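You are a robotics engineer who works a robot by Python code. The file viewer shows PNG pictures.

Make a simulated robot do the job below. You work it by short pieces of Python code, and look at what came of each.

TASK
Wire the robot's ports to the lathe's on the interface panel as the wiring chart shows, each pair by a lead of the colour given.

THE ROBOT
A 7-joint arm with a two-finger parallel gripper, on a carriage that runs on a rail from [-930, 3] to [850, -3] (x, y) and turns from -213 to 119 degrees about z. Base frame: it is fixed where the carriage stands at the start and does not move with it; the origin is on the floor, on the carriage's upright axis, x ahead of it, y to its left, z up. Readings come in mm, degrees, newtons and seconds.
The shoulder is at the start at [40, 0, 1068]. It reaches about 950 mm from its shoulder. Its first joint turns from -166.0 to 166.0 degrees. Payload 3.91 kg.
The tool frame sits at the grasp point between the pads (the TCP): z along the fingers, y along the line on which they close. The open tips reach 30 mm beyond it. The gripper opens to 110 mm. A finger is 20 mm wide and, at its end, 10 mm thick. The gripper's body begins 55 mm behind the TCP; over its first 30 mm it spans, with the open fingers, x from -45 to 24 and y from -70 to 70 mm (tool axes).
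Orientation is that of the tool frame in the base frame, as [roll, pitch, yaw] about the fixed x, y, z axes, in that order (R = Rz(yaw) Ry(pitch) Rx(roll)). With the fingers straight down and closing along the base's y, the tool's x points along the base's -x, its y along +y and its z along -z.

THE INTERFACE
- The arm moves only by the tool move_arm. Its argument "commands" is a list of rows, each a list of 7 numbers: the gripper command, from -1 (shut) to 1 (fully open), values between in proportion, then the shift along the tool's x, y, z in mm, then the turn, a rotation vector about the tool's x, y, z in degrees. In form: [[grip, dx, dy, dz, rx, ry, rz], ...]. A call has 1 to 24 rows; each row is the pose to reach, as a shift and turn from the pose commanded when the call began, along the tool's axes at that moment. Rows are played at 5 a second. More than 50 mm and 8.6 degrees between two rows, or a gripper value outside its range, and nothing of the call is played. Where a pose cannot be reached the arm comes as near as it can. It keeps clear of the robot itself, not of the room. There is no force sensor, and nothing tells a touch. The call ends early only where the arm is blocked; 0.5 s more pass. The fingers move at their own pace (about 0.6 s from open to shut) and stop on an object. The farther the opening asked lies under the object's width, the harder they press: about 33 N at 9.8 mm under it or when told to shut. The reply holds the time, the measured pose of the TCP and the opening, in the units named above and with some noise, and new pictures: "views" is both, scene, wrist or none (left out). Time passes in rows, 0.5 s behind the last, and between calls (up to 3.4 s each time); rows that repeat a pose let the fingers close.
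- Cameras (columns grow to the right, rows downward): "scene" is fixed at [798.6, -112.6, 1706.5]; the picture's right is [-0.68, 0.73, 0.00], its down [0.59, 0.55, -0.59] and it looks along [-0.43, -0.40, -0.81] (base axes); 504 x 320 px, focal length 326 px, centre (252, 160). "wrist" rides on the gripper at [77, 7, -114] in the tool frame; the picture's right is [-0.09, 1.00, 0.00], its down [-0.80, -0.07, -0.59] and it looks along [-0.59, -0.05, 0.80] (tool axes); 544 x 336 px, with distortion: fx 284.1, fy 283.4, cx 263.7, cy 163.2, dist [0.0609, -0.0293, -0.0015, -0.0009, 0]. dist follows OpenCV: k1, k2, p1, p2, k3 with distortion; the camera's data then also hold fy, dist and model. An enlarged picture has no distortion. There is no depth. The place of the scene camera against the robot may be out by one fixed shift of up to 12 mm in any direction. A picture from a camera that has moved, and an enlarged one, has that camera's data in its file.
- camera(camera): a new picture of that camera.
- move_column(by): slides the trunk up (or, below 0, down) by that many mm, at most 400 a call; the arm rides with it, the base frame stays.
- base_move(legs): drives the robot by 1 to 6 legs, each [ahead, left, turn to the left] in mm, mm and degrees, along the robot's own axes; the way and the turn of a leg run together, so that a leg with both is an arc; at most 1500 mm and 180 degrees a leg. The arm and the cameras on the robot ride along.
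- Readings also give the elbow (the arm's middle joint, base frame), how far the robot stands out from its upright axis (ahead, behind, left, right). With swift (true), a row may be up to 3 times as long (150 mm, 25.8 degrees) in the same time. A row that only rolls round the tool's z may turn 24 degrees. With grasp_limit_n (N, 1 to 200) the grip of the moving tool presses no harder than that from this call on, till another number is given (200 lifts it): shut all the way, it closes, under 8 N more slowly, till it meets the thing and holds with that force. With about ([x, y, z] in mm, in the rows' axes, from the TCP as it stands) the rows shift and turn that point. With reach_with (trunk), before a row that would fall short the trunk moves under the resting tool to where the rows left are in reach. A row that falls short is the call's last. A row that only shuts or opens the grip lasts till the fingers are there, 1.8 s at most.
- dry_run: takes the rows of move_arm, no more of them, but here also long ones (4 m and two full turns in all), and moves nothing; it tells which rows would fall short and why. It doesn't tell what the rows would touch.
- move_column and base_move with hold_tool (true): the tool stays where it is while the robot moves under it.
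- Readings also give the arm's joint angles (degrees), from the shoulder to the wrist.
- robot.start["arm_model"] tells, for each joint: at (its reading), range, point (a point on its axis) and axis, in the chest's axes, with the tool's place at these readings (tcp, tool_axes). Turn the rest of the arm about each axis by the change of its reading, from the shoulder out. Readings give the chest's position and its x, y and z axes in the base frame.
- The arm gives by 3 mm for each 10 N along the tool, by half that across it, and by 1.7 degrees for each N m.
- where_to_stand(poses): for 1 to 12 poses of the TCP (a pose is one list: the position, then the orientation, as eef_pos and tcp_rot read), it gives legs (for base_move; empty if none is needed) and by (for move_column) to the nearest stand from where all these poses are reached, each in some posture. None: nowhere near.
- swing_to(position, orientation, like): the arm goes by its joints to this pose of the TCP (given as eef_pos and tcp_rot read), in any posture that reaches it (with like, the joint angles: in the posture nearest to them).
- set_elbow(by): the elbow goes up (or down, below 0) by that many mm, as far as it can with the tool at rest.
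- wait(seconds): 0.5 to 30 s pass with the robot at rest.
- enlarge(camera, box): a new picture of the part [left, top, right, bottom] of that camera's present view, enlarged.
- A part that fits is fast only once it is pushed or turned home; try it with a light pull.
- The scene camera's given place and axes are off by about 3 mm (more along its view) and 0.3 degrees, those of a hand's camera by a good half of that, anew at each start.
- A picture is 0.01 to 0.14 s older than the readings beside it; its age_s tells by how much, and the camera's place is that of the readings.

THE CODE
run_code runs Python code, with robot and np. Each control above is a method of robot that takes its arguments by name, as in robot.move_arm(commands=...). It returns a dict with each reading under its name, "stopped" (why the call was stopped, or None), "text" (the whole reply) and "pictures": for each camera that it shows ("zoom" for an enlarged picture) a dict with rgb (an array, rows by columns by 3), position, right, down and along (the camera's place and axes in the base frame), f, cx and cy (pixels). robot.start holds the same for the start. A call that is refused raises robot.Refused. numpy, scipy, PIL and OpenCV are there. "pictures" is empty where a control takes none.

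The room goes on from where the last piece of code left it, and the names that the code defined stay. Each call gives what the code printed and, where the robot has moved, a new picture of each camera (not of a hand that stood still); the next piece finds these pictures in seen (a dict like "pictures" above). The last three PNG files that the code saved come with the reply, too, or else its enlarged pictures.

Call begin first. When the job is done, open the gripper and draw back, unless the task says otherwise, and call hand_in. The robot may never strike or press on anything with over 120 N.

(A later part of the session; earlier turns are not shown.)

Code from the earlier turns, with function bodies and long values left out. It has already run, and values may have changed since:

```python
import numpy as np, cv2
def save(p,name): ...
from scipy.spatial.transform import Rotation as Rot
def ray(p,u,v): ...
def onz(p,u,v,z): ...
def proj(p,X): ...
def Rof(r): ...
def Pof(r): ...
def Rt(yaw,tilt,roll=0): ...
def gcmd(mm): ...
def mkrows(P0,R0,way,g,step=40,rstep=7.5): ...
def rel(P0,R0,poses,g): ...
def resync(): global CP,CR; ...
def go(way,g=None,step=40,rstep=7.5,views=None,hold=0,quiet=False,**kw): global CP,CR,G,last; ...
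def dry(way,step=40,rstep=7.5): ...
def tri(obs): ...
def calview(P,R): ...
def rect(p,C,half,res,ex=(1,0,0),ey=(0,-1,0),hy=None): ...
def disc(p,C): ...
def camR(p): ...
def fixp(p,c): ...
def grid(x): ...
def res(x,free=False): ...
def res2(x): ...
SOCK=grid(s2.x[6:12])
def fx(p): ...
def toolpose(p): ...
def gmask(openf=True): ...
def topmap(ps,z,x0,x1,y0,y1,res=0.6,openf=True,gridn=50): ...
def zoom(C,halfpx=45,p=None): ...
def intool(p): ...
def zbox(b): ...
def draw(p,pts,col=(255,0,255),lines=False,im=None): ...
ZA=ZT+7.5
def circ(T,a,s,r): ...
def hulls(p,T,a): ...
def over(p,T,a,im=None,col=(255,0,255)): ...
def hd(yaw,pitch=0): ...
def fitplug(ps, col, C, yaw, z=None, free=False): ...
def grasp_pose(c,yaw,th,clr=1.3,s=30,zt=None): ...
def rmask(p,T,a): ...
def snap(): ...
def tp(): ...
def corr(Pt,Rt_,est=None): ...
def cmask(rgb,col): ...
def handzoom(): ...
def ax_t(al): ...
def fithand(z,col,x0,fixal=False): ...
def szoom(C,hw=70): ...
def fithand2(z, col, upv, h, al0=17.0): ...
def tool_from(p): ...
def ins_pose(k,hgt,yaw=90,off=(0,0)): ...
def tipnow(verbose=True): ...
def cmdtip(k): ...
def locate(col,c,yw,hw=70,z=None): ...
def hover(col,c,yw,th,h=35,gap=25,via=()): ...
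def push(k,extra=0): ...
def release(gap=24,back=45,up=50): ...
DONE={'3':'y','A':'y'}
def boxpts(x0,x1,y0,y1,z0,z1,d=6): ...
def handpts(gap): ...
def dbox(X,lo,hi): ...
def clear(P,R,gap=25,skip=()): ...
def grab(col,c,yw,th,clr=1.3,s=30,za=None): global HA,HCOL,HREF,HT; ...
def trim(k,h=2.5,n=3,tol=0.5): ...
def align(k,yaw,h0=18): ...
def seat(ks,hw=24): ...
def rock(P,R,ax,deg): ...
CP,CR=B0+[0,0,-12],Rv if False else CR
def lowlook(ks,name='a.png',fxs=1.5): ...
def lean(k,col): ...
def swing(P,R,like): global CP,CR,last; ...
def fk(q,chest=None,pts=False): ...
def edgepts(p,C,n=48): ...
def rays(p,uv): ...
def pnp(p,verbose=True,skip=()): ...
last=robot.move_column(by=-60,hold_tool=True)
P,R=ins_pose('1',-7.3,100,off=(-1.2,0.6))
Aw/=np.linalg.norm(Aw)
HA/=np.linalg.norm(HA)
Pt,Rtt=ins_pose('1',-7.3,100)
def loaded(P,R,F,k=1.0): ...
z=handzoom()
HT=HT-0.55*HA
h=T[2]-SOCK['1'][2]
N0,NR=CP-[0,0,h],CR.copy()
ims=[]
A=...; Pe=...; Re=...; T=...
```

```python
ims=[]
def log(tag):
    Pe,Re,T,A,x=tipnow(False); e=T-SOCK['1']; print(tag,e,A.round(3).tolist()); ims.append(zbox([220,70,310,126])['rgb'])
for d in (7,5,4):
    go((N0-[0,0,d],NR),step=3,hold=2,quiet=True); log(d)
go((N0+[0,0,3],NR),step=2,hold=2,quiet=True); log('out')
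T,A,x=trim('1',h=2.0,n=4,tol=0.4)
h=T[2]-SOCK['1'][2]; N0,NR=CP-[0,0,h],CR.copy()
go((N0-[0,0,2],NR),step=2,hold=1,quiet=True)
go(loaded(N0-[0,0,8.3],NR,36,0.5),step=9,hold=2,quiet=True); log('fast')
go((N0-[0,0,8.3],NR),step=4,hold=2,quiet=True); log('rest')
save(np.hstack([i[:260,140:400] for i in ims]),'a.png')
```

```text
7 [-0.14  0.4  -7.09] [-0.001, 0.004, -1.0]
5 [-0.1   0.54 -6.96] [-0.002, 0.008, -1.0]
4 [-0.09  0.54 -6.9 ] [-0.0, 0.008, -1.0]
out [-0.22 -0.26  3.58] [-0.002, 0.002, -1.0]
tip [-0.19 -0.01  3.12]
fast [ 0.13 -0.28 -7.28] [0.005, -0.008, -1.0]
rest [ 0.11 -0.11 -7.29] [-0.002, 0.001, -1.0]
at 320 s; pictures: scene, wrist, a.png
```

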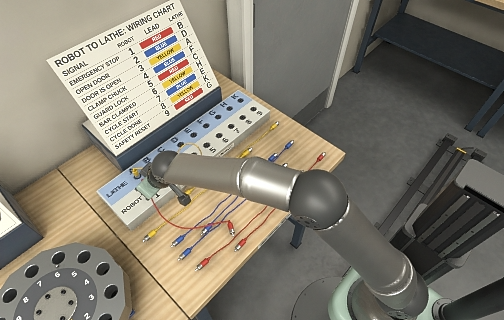

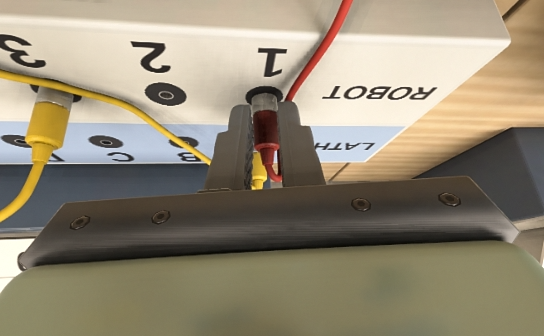

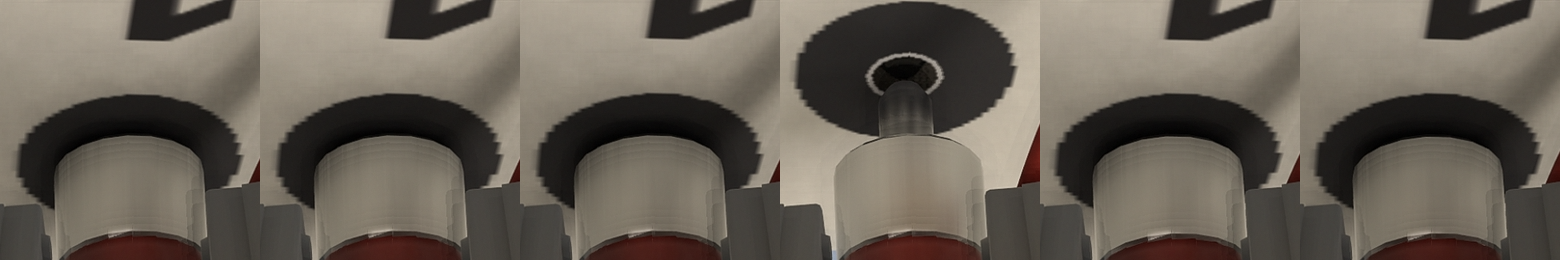

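```python
go((N0-[0,0,7.5],NR),hold=1,quiet=True)
p=release(gap=24); save(p,'b.png')
go((CP,CR),g=gcmd(80),quiet=True)
go([([560,-570,975],Rt(100,-42)),([545,-590,945],Rt(100,-50))],step=15,rstep=4,hold=2,views='both')
lowlook('13A')
p,x=pnp(snap())
for k,col in DONE.items(): lean(k,col)
```

```text
at [ 546.5 -590.7  947.1] err [ 1.5 -0.7  2.1] 0.28 gap 80.2 J [69.6, 17.0, -8.0, 113.5, 0.2, -0.4, 3.1]
pnp 1A2B4D5EF 328 [-0.03 -0.25 -0.15 -0.05  0.01  0.01 -0.01] med 0.08
3 top leans 0.58 deg toward [-1.    0.04] rows 98 98
A top leans -0.24 deg toward [-0.94 -0.34] rows 73 73
Traceback (most recent call last):
  File "code61", line 8, in <module>
    for k,col in DONE.items(): lean(k,col)
                               ~~~~^^^^^^^
  File "code51", line 14, in lean
    L=np.array(L); ok=abs(L[:,2]-np.median(L[:,2]))<4; co=np.polyfit(L[ok,0],L[ok,1],1)
                          ~^^^^^
IndexError: too many indices for array: array is 1-dimensional, but 2 were indexed
at 330 s; pictures: scene, wrist, b.png, a.png
```

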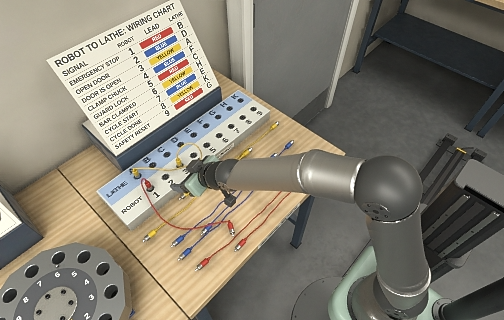

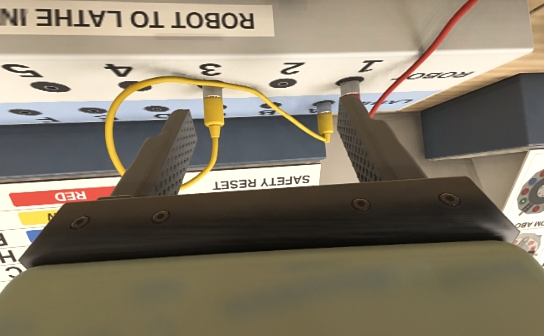

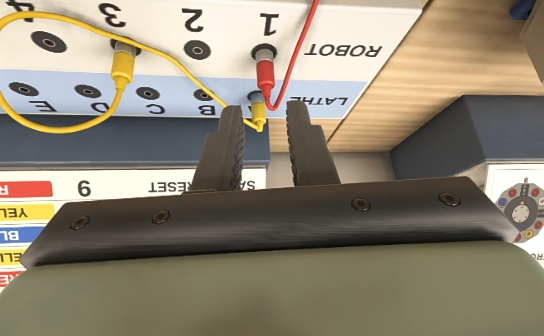

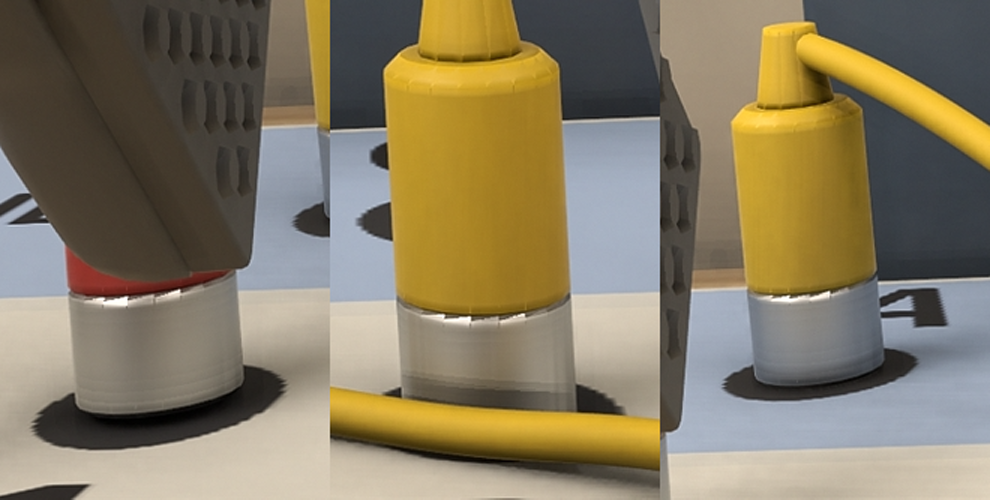

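```python
def height(k,col=None,px=None):
    col=col or DONE[k]; p,x=px or pnp(snap(),False); z=fixp(zoom(SOCK[k]+[0,0,12],45,p),x); m=cmask(z['rgb'],col).astype(np.float32)
    d=p['position']-SOCK[k]; az=np.arctan2(d[1],d[0]); hs=np.arange(6,20,0.05); out=[]
    for da in np.radians(np.arange(-40,41,10)):
        X=SOCK[k]+np.c_[np.full_like(hs,7.4*np.cos(az+da)),np.full_like(hs,7.4*np.sin(az+da)),hs]; uv=proj(z,X).astype(np.float32)
        v=cv2.remap(m,uv[None,:,0],uv[None,:,1],cv2.INTER_LINEAR)[0]>0.5
        i=np.where(~v[:-20]&np.array([v[j+1:j+21].all() for j in range(len(v)-20)]))[0]
        if len(i): out.append(hs[i[-1]])
    return (round(float(np.median(out)),2),round(float(np.std(out)),2),len(out)) if out else None
px=pnp(snap(),False)
for k in '13A': print(k,height(k,px=px))
go((CP+[25,10,8],Rt(100,-47)),g=1,hold=2,views='both')
px=pnp(snap())
for k in '13A': print(k,height(k,px=px))
print(lean('1','r'))
```

```text
1 (12.85, 0.06, 6)
3 (11.35, 0.04, 9)
A (11.55, 0.11, 9)
at [ 571.  -578.9  954.2] err [1.  1.1 1.2] 0.49 gap 109.9 J [58.1, 16.5, -17.6, 112.1, 1.4, 4.9, 5.5]
pnp 1A2BC4D5EF 306 [-0.31 -0.17 -0.07  0.    0.01  0.12 -0.02] med 0.08
1 (12.95, 0.07, 9)
3 (11.45, 0.06, 9)
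A (11.65, 0.09, 9)
1 top leans 0.46 deg toward [-0.95 -0.32] rows 87 87
(array([-0.95, -0.32]), np.float64(0.45696327080445986))
at 331 s; pictures: scene, wrist, 526_zoom.png, 527_zoom.png, 529_zoom.png
```

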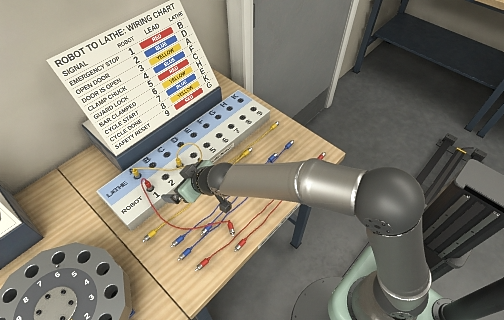

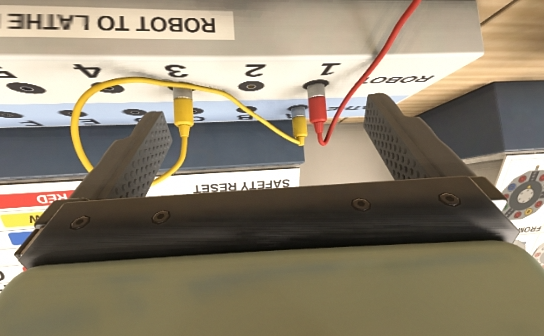

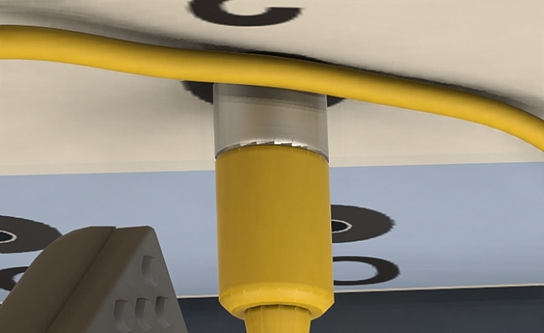

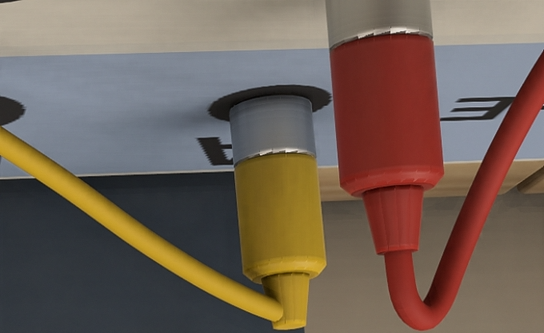

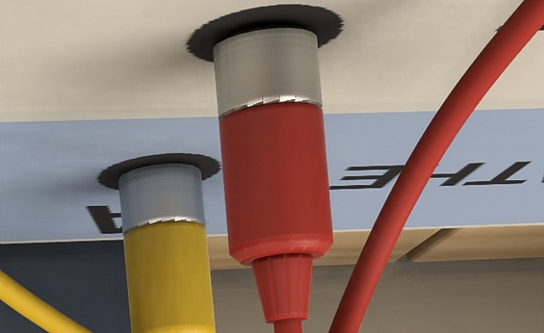

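```python
def survey(Ps,box,name='a.png',res=0.6,yaw=90):
    out=[]
    for P in Ps:
        go((P,Rt(yaw,20)),g=1,hold=2,quiet=True); out.append(fx(snap()))
    save(topmap(out,ZA,*box,res=res),name); return out
go([([560,-540,1010],Rt(95,-25))],quiet=True)
SV=survey([[600,-560,1020],[600,-450,1020]],(380,800,-660,-310))
```

```text
at 335 s; pictures: scene, wrist, a.png
```

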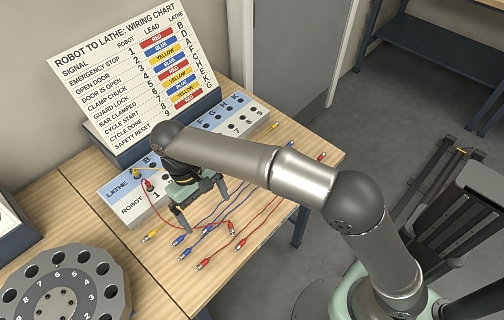

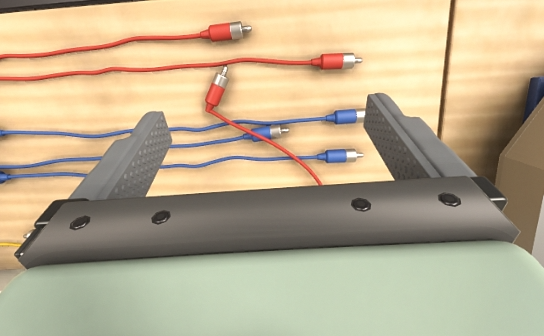

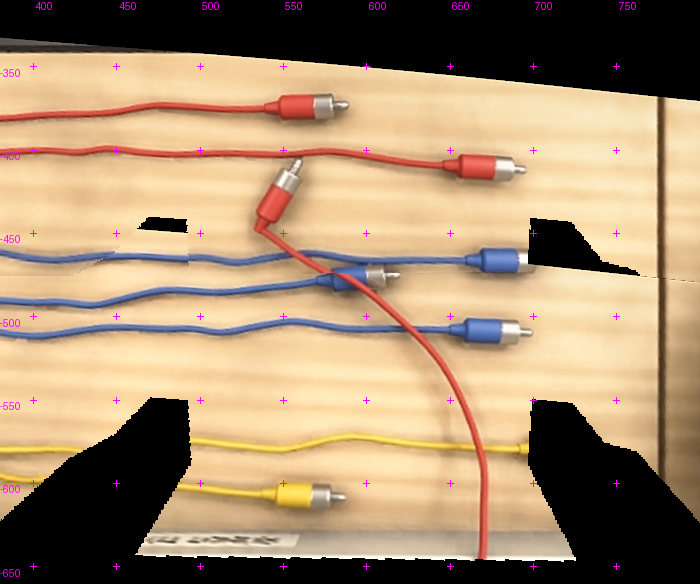

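```python
c=np.array([545,-432,ZA]); Pg,Rg=grasp_pose(c,60,55); print(clear(Pg,Rg)); 
dry([([540,-450,980],Rt(60,30)),(Pg+[0,0,35],Rg),(Pg,Rg)])
c,yw,sc,im=hover('r',c,60,55,via=[([540,-450,980],Rt(60,30))]); save(im,'a.png'); print(last['joint angles'])
```

```text
[(21.4, 'house', 'bench'), (38.6, 'rail', 'bench'), (46.9, 'body', 'panel')]
every row is in reach
plug [ 544.53 -429.89  848.1 ] yaw 59.7 score 0.93
[74.9, 41.1, -16.9, 85.1, 34.1, 107.0, 20.6]
at 338 s; pictures: scene, wrist, a.png
```

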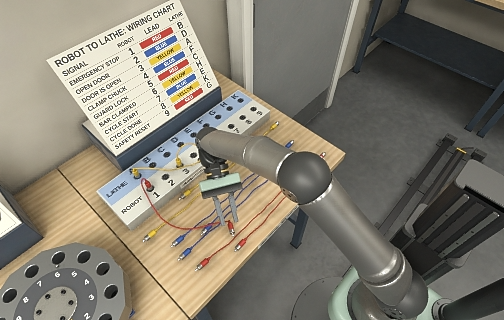

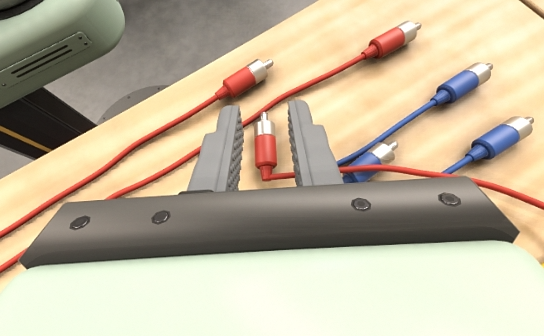

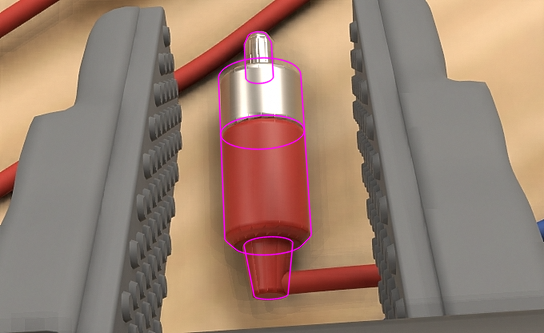

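```python
i1=grab('r',c,yw,55,s=29)
go([(CP+[0,-5,45],CR)],step=15,hold=1,quiet=True); i2=over(handzoom(),HT,HA)
go([([600,-470,990],Rt(65,25)),([670,-540,1020],Rt(80,-25)),([690,-650,1035],Rt(90,-35)),([640,-705,1030],Rt(98,-35))],step=25,rstep=5,hold=1,views='both')
save(np.hstack([i1,i2,over(handzoom(),HT,HA)]),'a.png'); save(last['pictures']['wrist'],'b.png')
go(ins_pose('B',45,102),step=15,hold=2,views='both')
```

```text
plug [ 544.61 -431.24  848.1 ] yaw 60.0 score 0.85
grab err [-0.72  0.98  0.83] [-1.04  0.57  0.91] gap 13.7 HT [10.06  0.15 49.28] sc 0.83 [16.12  0.15]
at [ 640.1 -703.6 1030.6] err [0.1 1.4 0.6] 0.44 gap 13.7 J [62.1, 37.4, -15.0, 61.2, 4.2, 47.3, 8.6]
at [ 569.  -717.9  975.8] err [-0.01  2.08 -0.38] 0.49 gap 13.7 J [73.0, 36.9, -7.7, 69.8, 7.5, 38.2, -4.4]
at 350 s; pictures: scene, wrist, a.png, b.png
```

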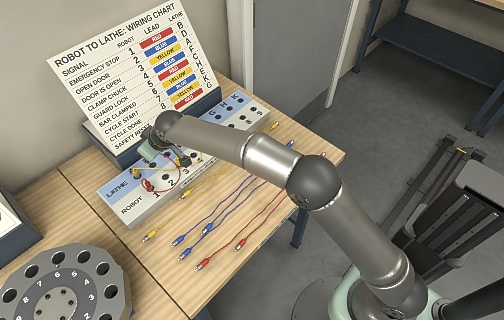

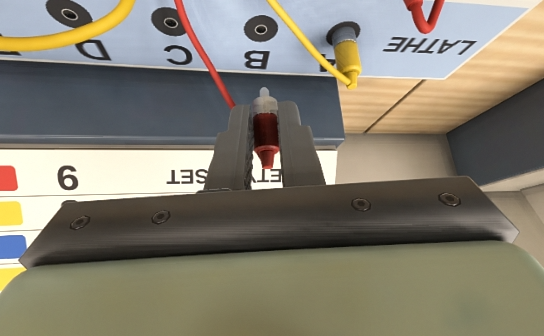

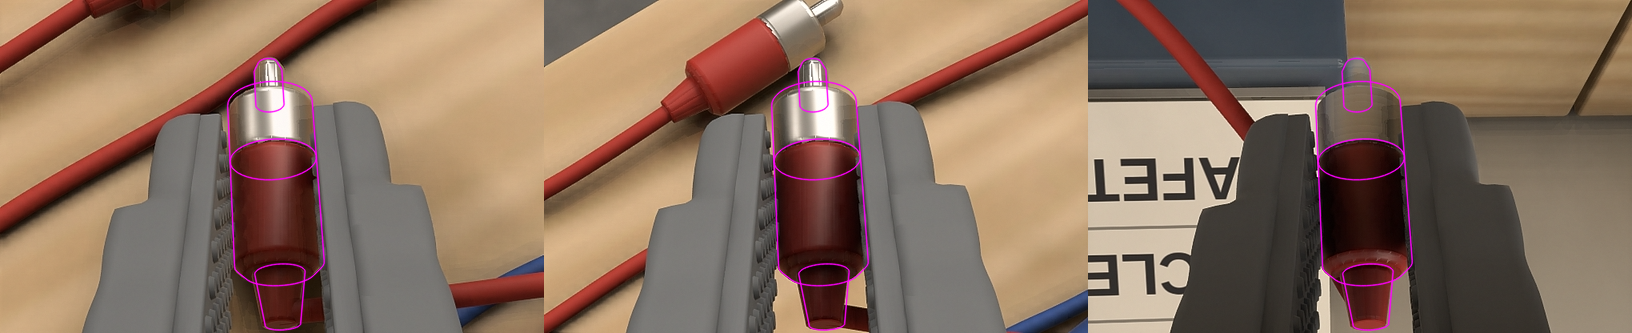

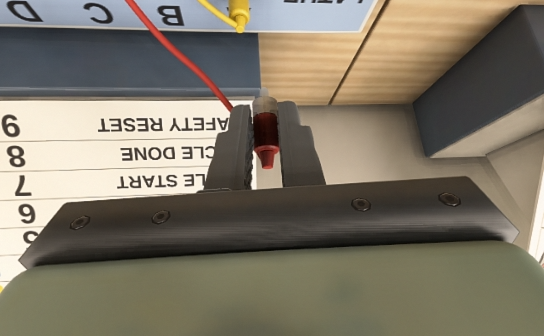

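```python
save(szoom([600,-680,900],60),'a.png')
go([([600,-690,1030],Rt(95,-35)),([660,-590,1030],Rt(95,-35)),([660,-470,1000],Rt(100,-35)),([560,-480,1000],Rt(110,-35))],step=25,rstep=5,hold=2,views='both')
save(szoom([620,-620,900],70),'b.png')
```

```text
at [ 560.8 -479.9 1001.5] err [0.8 0.1 1.5] 0.47 gap 13.6 J [48.7, 1.4, -25.3, 117.1, 6.7, 26.5, -9.1]
at 355 s; pictures: scene, wrist, a.png, b.png
```

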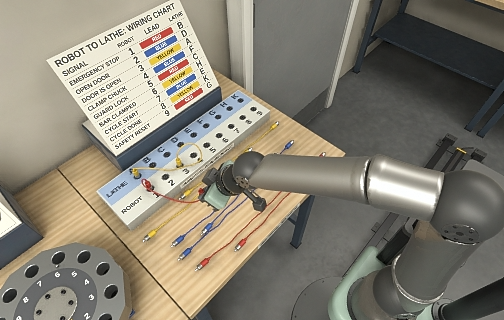

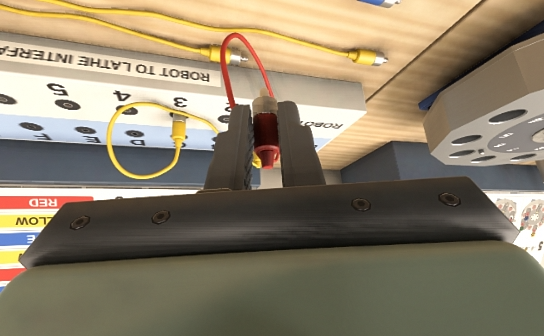

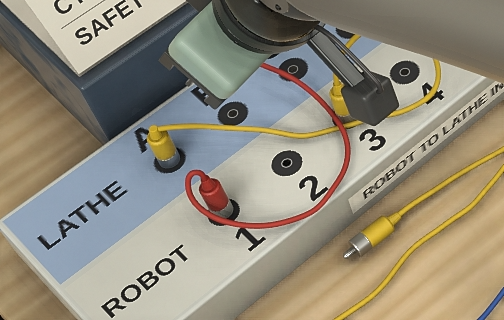

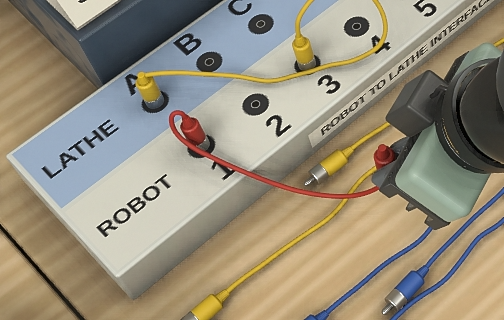

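```python
go([([520,-560,1010],Rt(115,-35)),([535,-650,1020],Rt(112,-35)),ins_pose('B',60,108)],step=20,rstep=5,hold=2,views='both')
save(szoom([600,-680,900],60),'b.png')
i1=align('B',105); save(i1,'a.png')
```

```text
at [ 568.3 -719.8  992.2] err [1.32 0.74 1.02] 0.29 gap 13.6 J [63.8, 38.6, -26.5, 67.8, 31.3, 44.1, -25.0]
tip [0.4  0.25 3.99]
pnp ABCD 141 [ 0.27 -0.42  0.05  0.02 -0.07 -0.02  0.12] med 0.09
at 360 s; pictures: scene, wrist, b.png, a.png
```

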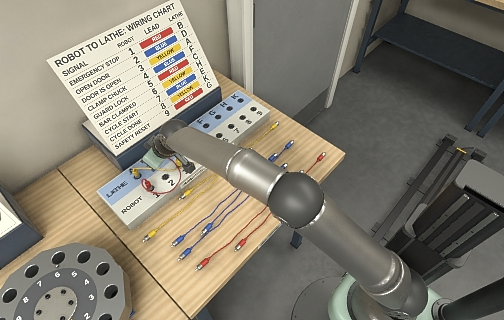

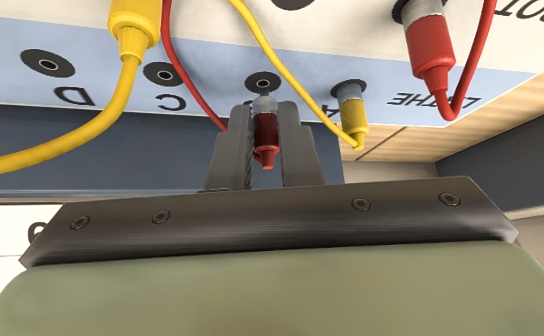

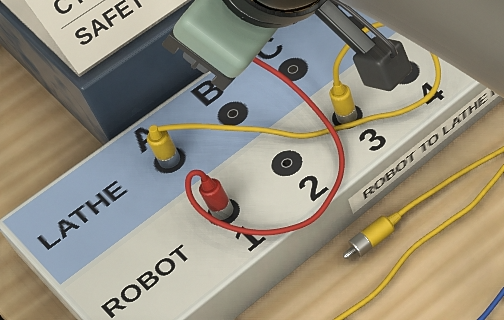

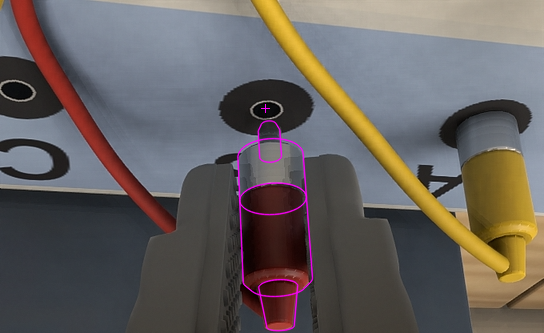

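```python
def push(k,ds=(3,8,12,15,17.5),pull=2.2):
    global N0,NR
    Pe,Re,T,A,x=tipnow(False); h=T[2]-SOCK[k][2]; N0,NR=CP-[0,0,h],CR.copy(); ims=[]; s=''
    for d in ds:
        go((N0-[0,0,d],NR),step=2,hold=1,quiet=True); Pe,Re,T,A,x=tipnow(False); e=T-SOCK[k]; s+=' d%.0f:(%.1f,%.1f,%.2f)'%(d,*e)
        if d==ds[0] and e[2]>0.8: print(s,'NOT ENTERING'); go((N0+[0,0,3],NR),hold=2,quiet=True); raise RuntimeError('no entry')
    print(s); zin=e[2]
    go((N0+[0,0,zin+pull],NR),step=3,hold=2,quiet=True); Pe,Re,T,A,x=tipnow(False); print(' pulled',T-SOCK[k])
    go((N0+[0,0,zin-0.3],NR),step=3,hold=1,quiet=True)
    print(' height',height(k,HCOL))
    return zbox([220,75,310,131])['rgb']
im=push('B'); save(im,'a.png')
```

```text
d3:(0.2,0.2,-1.35) d8:(0.2,0.1,-3.08) d12:(0.4,-0.2,-4.49) d15:(0.3,-0.1,-8.29) d18:(0.3,-0.1,-8.33)
 pulled [ 0.32 -0.04 -8.19]
 height (12.5, 0.08, 9)
at 366 s; pictures: scene, wrist, a.png
```

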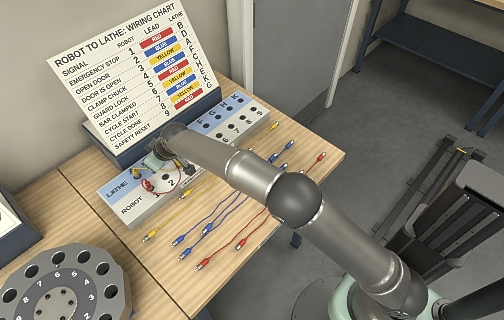

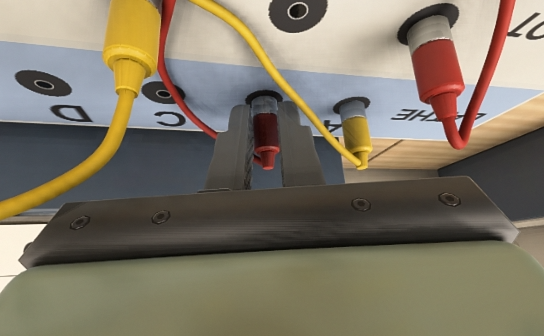

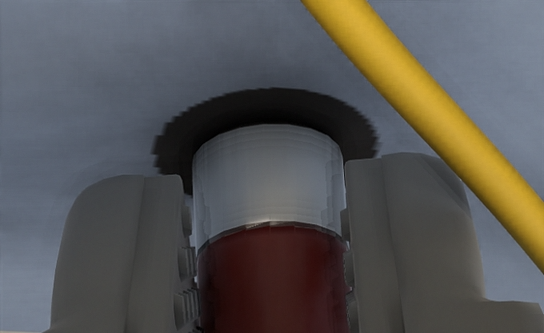

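```python
DONE['B']='r'
p=release(gap=23); save(p,'a.png')
go([([500,-560,1040],Rt(110,-20)),([330,-470,1040],Rt(140,10))],hold=2,views='both')
save(szoom([560,-690,900],60),'b.png')
```

```text
at [ 331.8 -469.8 1038.2] err [ 1.8  0.2 -1.8] 0.22 gap 22.7 J [69.4, 17.4, -34.6, 88.0, 0.9, 82.0, -63.6]
at 372 s; pictures: scene, wrist, a.png, b.png
```

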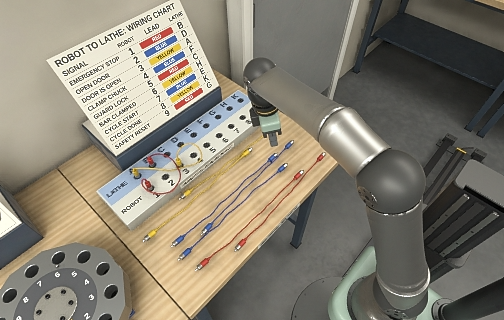

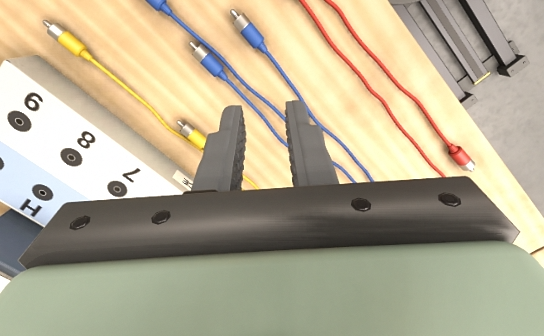

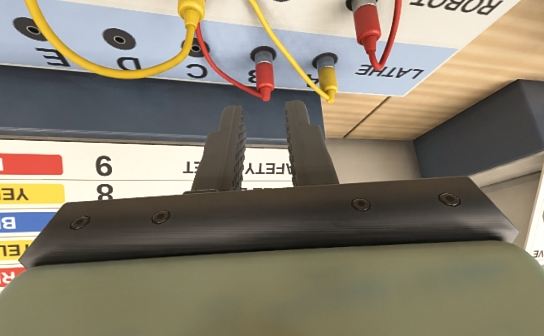

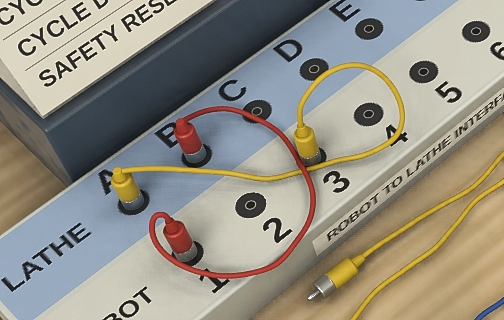

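```python
SV=survey([[260,-520,1020],[420,-520,1020],[600,-520,1020]],(100,780,-640,-380),res=0.7)
```

```text
at 377 s; pictures: scene, wrist, a.png
```

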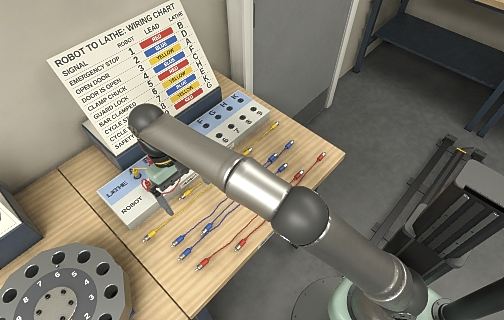

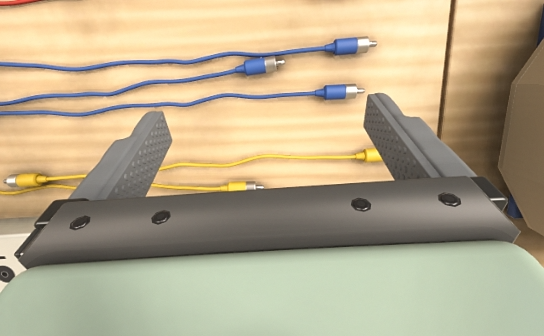

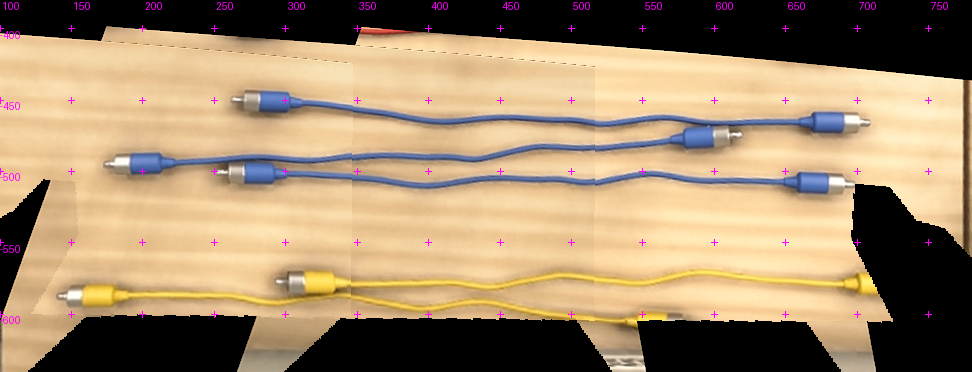

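```python
def pick(col,c,yw,th=55,s=30,clr=1.3,gap=25,via=None):
    c=np.r_[c[:2],ZA]; Pg,Rg=grasp_pose(c,yw,th); cl=clear(Pg,Rg); print(cl)
    if cl[0][0]<3: raise RuntimeError('too tight')
    c,yw2,sc,i0=hover(col,c,yw,th,gap=gap,via=via if via is not None else [(Pg+[0,0,110],Rt(yw,min(th,35)))])
    if sc<0.8 or abs(yw2-yw)>15: save(i0,'a.png'); raise RuntimeError('doubtful')
    i1=grab(col,c,yw2,th,clr=clr,s=s)
    if not 12.8<last['finger_gap']<14.3: save(i1,'a.png'); raise RuntimeError('odd gap')
    go([(CP-5*hd(yw2)+[0,0,45],CR)],step=15,hold=1,quiet=True); i2=over(handzoom(),HT,HA)
    return [i1,i2]
go(([380,-470,1020],Rt(140,25)),g=gcmd(25),quiet=True)
ims=pick('b',[292,-451],177)
go([([380,-460,990],Rt(170,25)),([480,-490,1020],Rt(140,-15)),([560,-560,1010],Rt(110,-35))],step=25,rstep=5,hold=1,views='both')
save(np.hstack(ims+[over(handzoom(),HT,HA)]),'a.png')
```

```text
[(21.4, 'house', 'bench'), (38.6, 'rail', 'bench'), (49.2, 'body', 'bench')]
plug [ 292.26 -451.47  848.1 ] yaw 177.4 score 0.85
Traceback (most recent call last):
  File "code71", line 7, in pick
    i1=grab(col,c,yw2,th,clr=clr,s=s)
  File "code38", line 7, in grab
    c,yw,sc,i0=locate(col,c,yw,z=za)
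               ~~~~~~^^^^^^^^^^^^^^^
  File "code29", line 3, in locate
    zp=zoom(np.r_[c[:2],ZA]+5*hd(yw),hw); c,yw,pt,sc=fitplug([zp],col,np.array(c,float),yw,z=z)
                                                     ~~~~~~~^^^^^^^^^^^^^^^^^^^^^^^^^^^^^^^^^^^
  File "code18", line 39, in fitplug
    if not cs: raise RuntimeError('no plug seen')
               ^^^^^^^^^^^^^^^^^^^^^^^^^^^^^^^^^^
RuntimeError: no plug seen
at 383 s; pictures: scene, wrist, 605_zoom.png, 609_zoom.png
```

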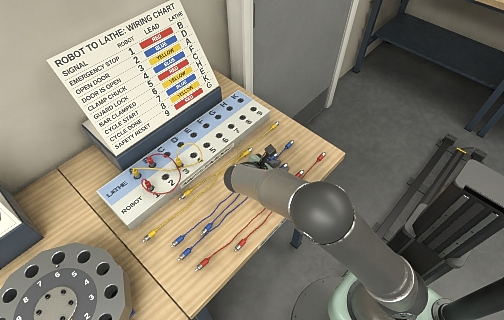

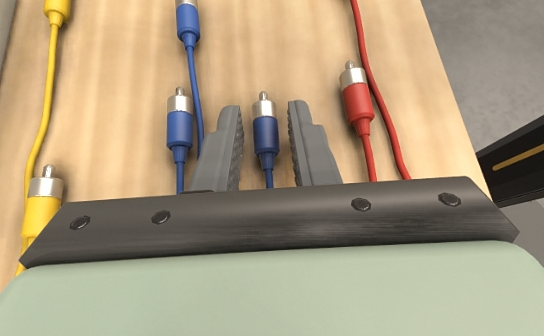

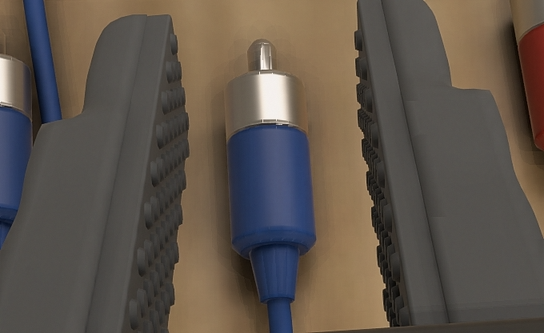

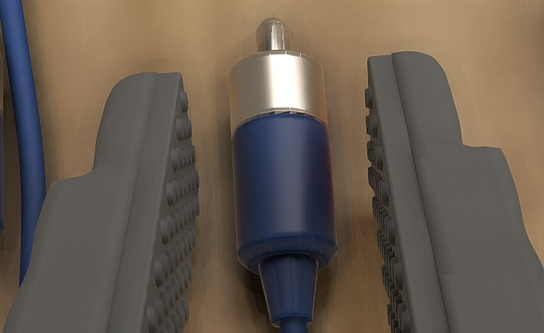

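```python
STRICT=[False]
def cmask(rgb,col):
    b=cv2.GaussianBlur(rgb,(0,0),0.8); h=cv2.cvtColor(b,cv2.COLOR_RGB2HSV_FULL).astype(float); H,Sa,Va=h[...,0]*360/256,h[...,1]/255,h[...,2]/255
    if col=='y': m=(H>36)&(H<65)&((Sa>0.57)|((H>39)&(Sa>0.42)))&(Va>0.15)
    if col=='b': m=((H>205)&(H<245)&(Sa>0.42)&(Va>0.08)) if STRICT[0] else ((H>195)&(H<275)&(Sa>0.12)&(Va>0.06))
    if col=='r': m=((H<14)|(H>345))&(Sa>0.33)&(Va>0.10)
    return cv2.morphologyEx(m.astype(np.uint8),cv2.MORPH_CLOSE,cv2.getStructuringElement(cv2.MORPH_ELLIPSE,(7,7)))>0
_height=height
def height(k,col=None,px=None):
    STRICT[0]=True
    try: return _height(k,col,px)
    finally: STRICT[0]=False
c,yw,sc,i0=locate('b',np.array([292.3,-451.5,ZA]),177.4)
ims=[grab('b',c,yw,55)]
go([(CP+[5,0,45],CR)],step=15,hold=1,quiet=True); ims.append(over(handzoom(),HT,HA))
go([([380,-460,990],Rt(170,25)),([480,-490,1020],Rt(140,-15)),([560,-560,1010],Rt(110,-35))],step=25,rstep=5,hold=1,views='both')
save(np.hstack(ims+[over(handzoom(),HT,HA)]),'a.png')
```

```text
plug [ 292.42 -450.16  848.1 ] yaw 177.7 score 0.88
plug [ 292.86 -451.2   848.1 ] yaw 178.0 score 0.87
grab err [-0.28 -0.23 -0.52] [-0.29 -0.13 -0.52] gap 13.5 HT [11.58 -0.2  49.37] sc 0.87 [17.14 -0.2 ]
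at [ 561.  -559.8 1009.8] err [ 1.   0.2 -0.2] 0.31 gap 13.5 J [50.8, 13.2, -30.0, 102.6, 21.7, 32.3, -23.5]
at 393 s; pictures: scene, wrist, a.png
```

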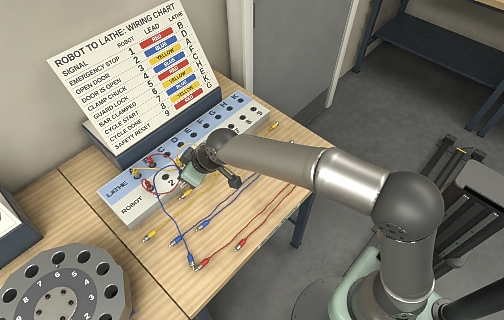

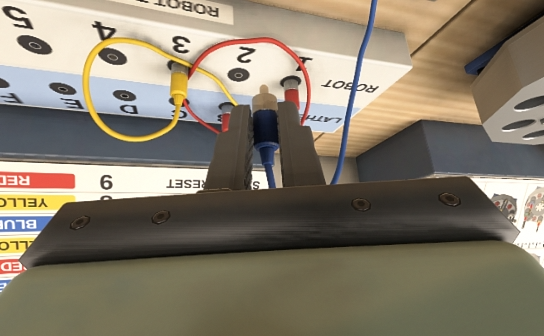

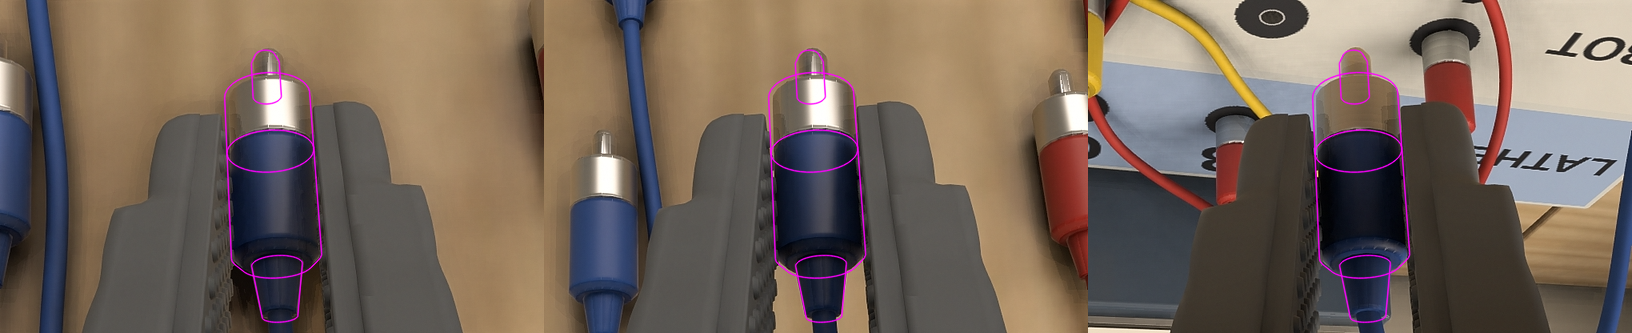

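```python
go(ins_pose('2',55,100),step=20,rstep=5,quiet=True)
i1=align('2',100); save(i1,'a.png')
```

```text
tip [0.34 0.92 5.  ]
tip [-0.38  0.05  3.02]
pnp 1A2C4DE 224 [ 0.58 -1.15 -0.31 -0.03  0.1  -0.06  0.03] med 0.09
at 399 s; pictures: scene, wrist, a.png
```

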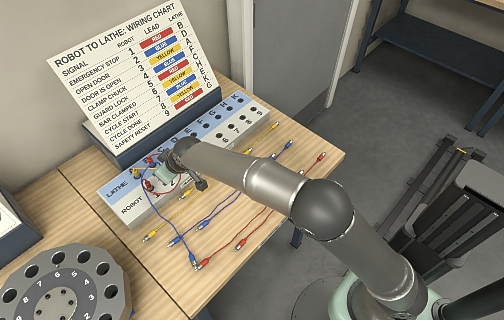

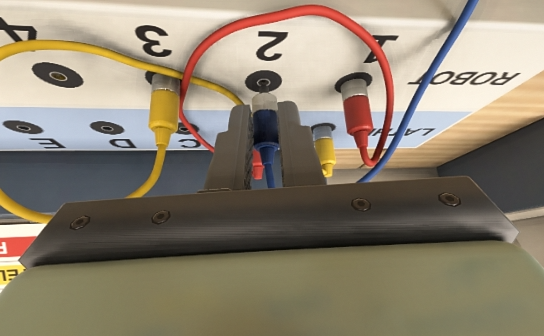

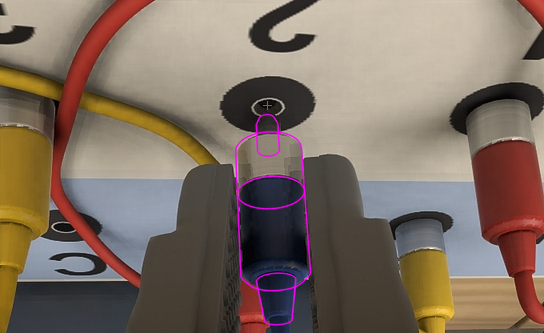

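```python
im=push('2'); save(im,'a.png')
```

```text
d3:(-0.0,-0.3,-0.72) d8:(-0.0,-0.2,-2.80) d12:(-0.0,-0.2,-6.20) d15:(-0.0,-0.3,-8.01) d18:(-0.0,-0.3,-8.01)
 pulled [-0.02 -0.11 -7.88]
 height (14.55, 1.15, 7)
at 405 s; pictures: scene, wrist, a.png
```

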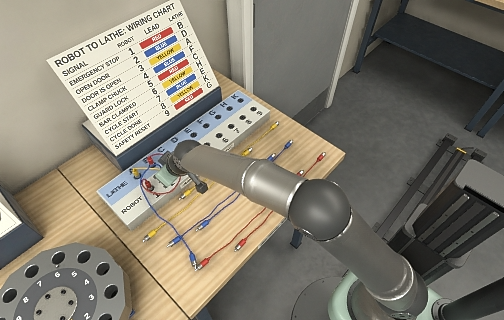

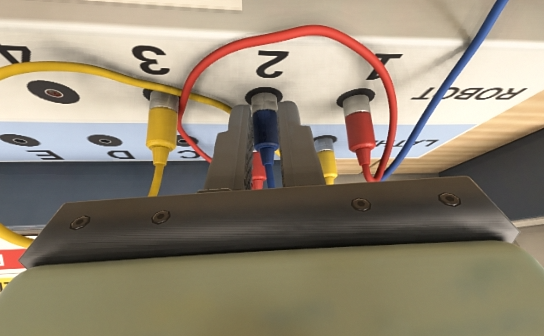

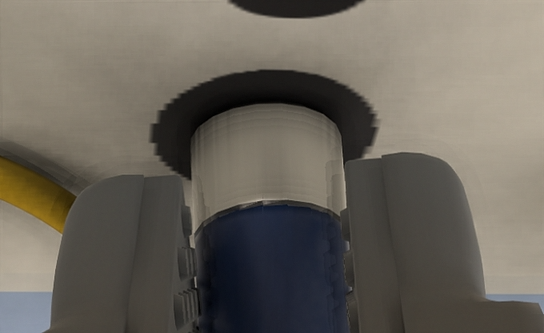

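```python
DONE['2']='b'
p=release(gap=23); save(p,'b.png')
go([([580,-540,1020],Rt(95,-15))],quiet=True)
SV=survey([[660,-530,1020],[660,-430,1020]],(480,800,-640,-310),res=0.55)
```

```text
at 413 s; pictures: scene, wrist, b.png, a.png
```

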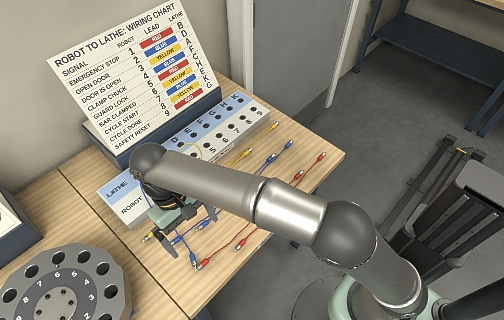

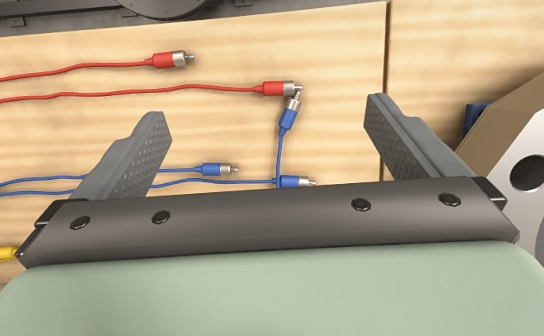

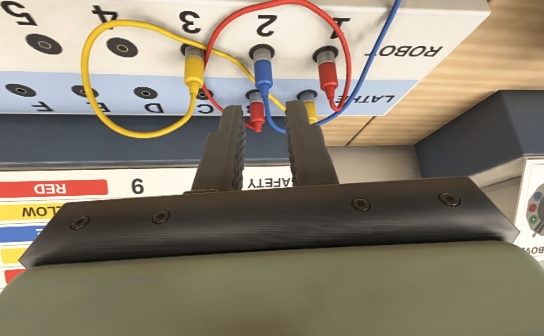

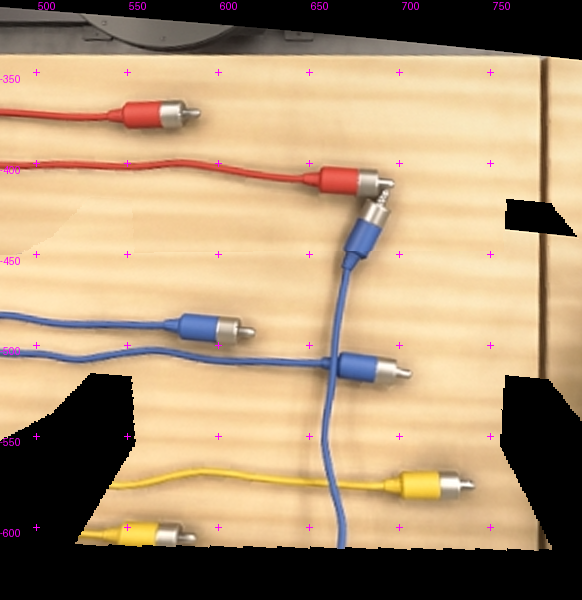

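```python
go(([330,-480,1020],Rt(140,25)),g=gcmd(25),quiet=True)
ims=pick('b',[202,-494],182)
go([([290,-495,990],Rt(175,25)),([380,-510,1020],Rt(145,-15)),([440,-560,1010],Rt(112,-35))],step=25,rstep=5,hold=1,views='both')
save(np.hstack(ims+[over(handzoom(),HT,HA)]),'a.png')
```

```text
[(21.4, 'house', 'bench'), (38.6, 'rail', 'bench'), (49.2, 'body', 'bench')]
plug [ 201.9  -497.52  848.1 ] yaw 183.4 score 0.95
plug [ 202.69 -496.92  848.1 ] yaw 183.1 score 0.90
grab err [ 0.84 -0.19  1.74] [ 0.95 -0.2   1.63] gap 13.5 HT [10.24  0.01 50.76] sc 0.85 [17.38  0.01]
at [ 440.8 -557.8 1011. ] err [0.8 2.2 1. ] 0.34 gap 13.4 J [68.7, 11.4, -26.9, 104.7, 34.3, 37.2, -48.6]
at 428 s; pictures: scene, wrist, a.png
```

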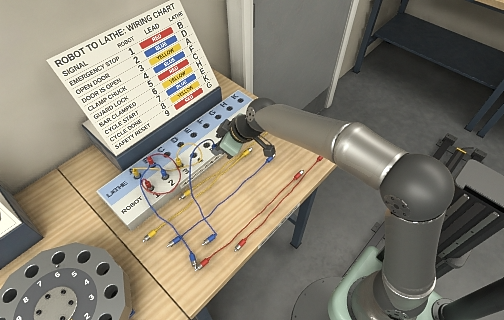

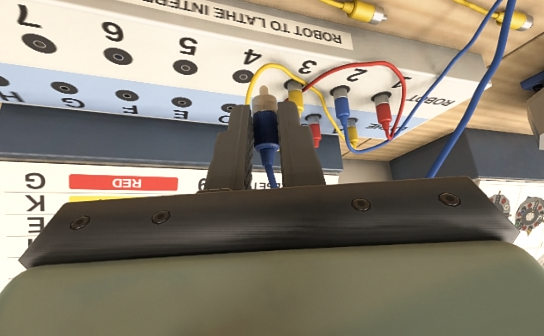

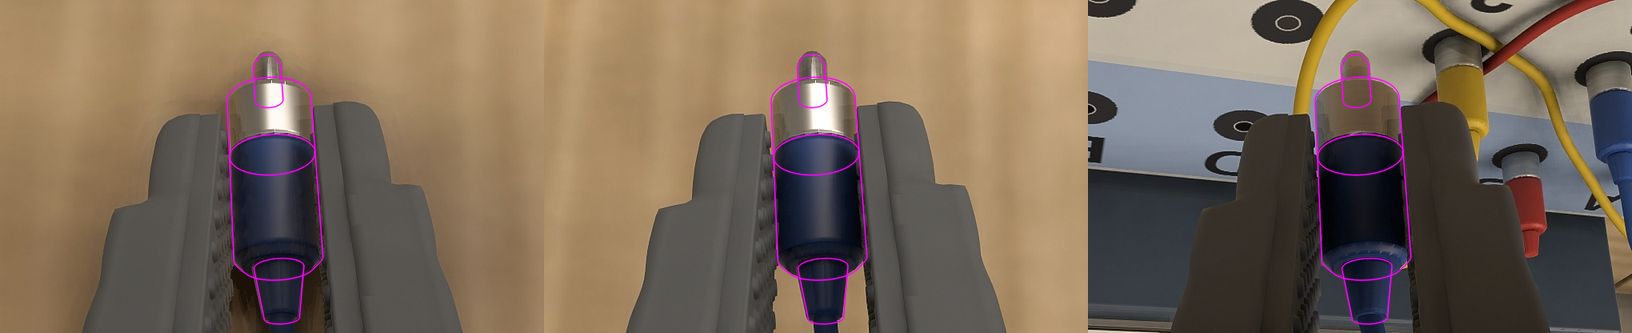

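```python
P,R=ins_pose('4',30,140)
go([([400,-610,1000],Rt(130,-35)),(P+[-40,15,15],R),(P,R)],step=15,rstep=5,hold=2,views='both'); save(last['pictures']['wrist'],'b.png')
i1=align('4',140); save(i1,'a.png')
```

```text
at [ 446.3 -660.   962.8] err [0.5  1.59 0.36] 0.76 gap 13.4 J [83.7, 33.4, -18.1, 79.3, 48.2, 57.1, -80.7]
tip [-0.29 -0.05  4.71]
tip [ 0.43 -0.66  3.74]
tip [-0.26 -0.    2.76]
pnp 1A234D5E 248 [-0.11  0.57  0.75 -0.05  0.01 -0.03  0.07] med 0.08
at 435 s; pictures: scene, wrist, b.png, a.png
```

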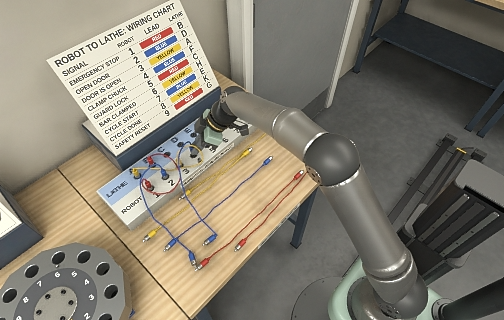

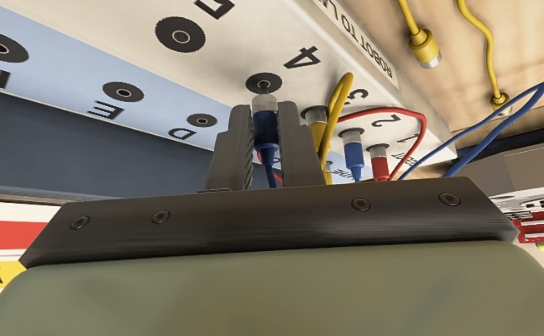

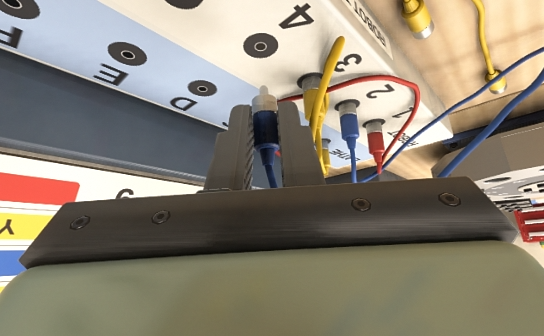

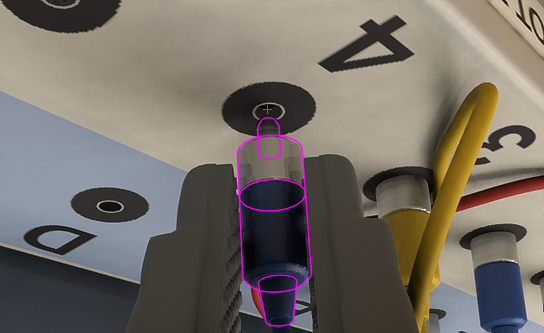

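```python
im=push('4'); save(im,'a.png')
```

```text
d3:(0.2,0.0,-1.79) d8:(0.2,-0.0,-4.12) d12:(0.3,-0.0,-7.76) d15:(0.3,-0.1,-8.59) d18:(0.5,-0.2,-8.65)
 pulled [ 0.39 -0.12 -8.59]
 height (15.57, 1.53, 4)
at 441 s; pictures: scene, wrist, a.png
```

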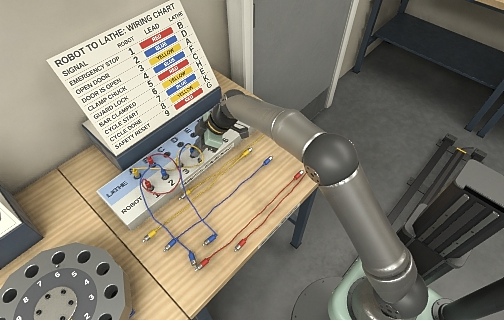

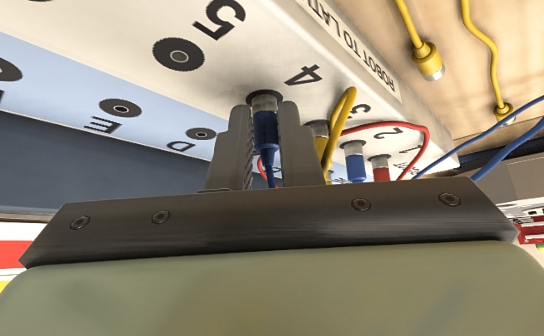

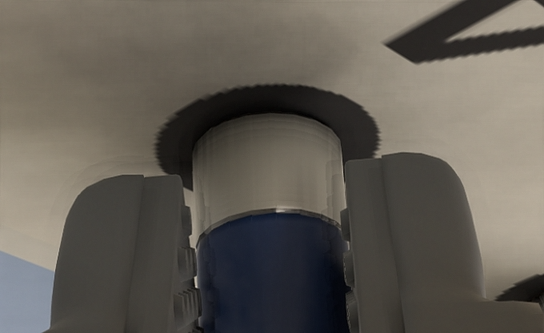

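```python
DONE['4']='b'
p=release(gap=23); save(p,'a.png')
go([([330,-560,1050],Rt(130,-25)),([300,-470,1080],Rt(100,-10))],hold=2,views='both')
save(szoom([560,-660,900],65),'b.png')
```

```text
at [ 299.5 -467.5 1079.4] err [-0.5  2.5 -0.6] 0.28 gap 22.6 J [74.8, 8.7, -35.2, 91.7, 10.5, 72.5, -32.0]
at 447 s; pictures: scene, wrist, a.png, b.png
```

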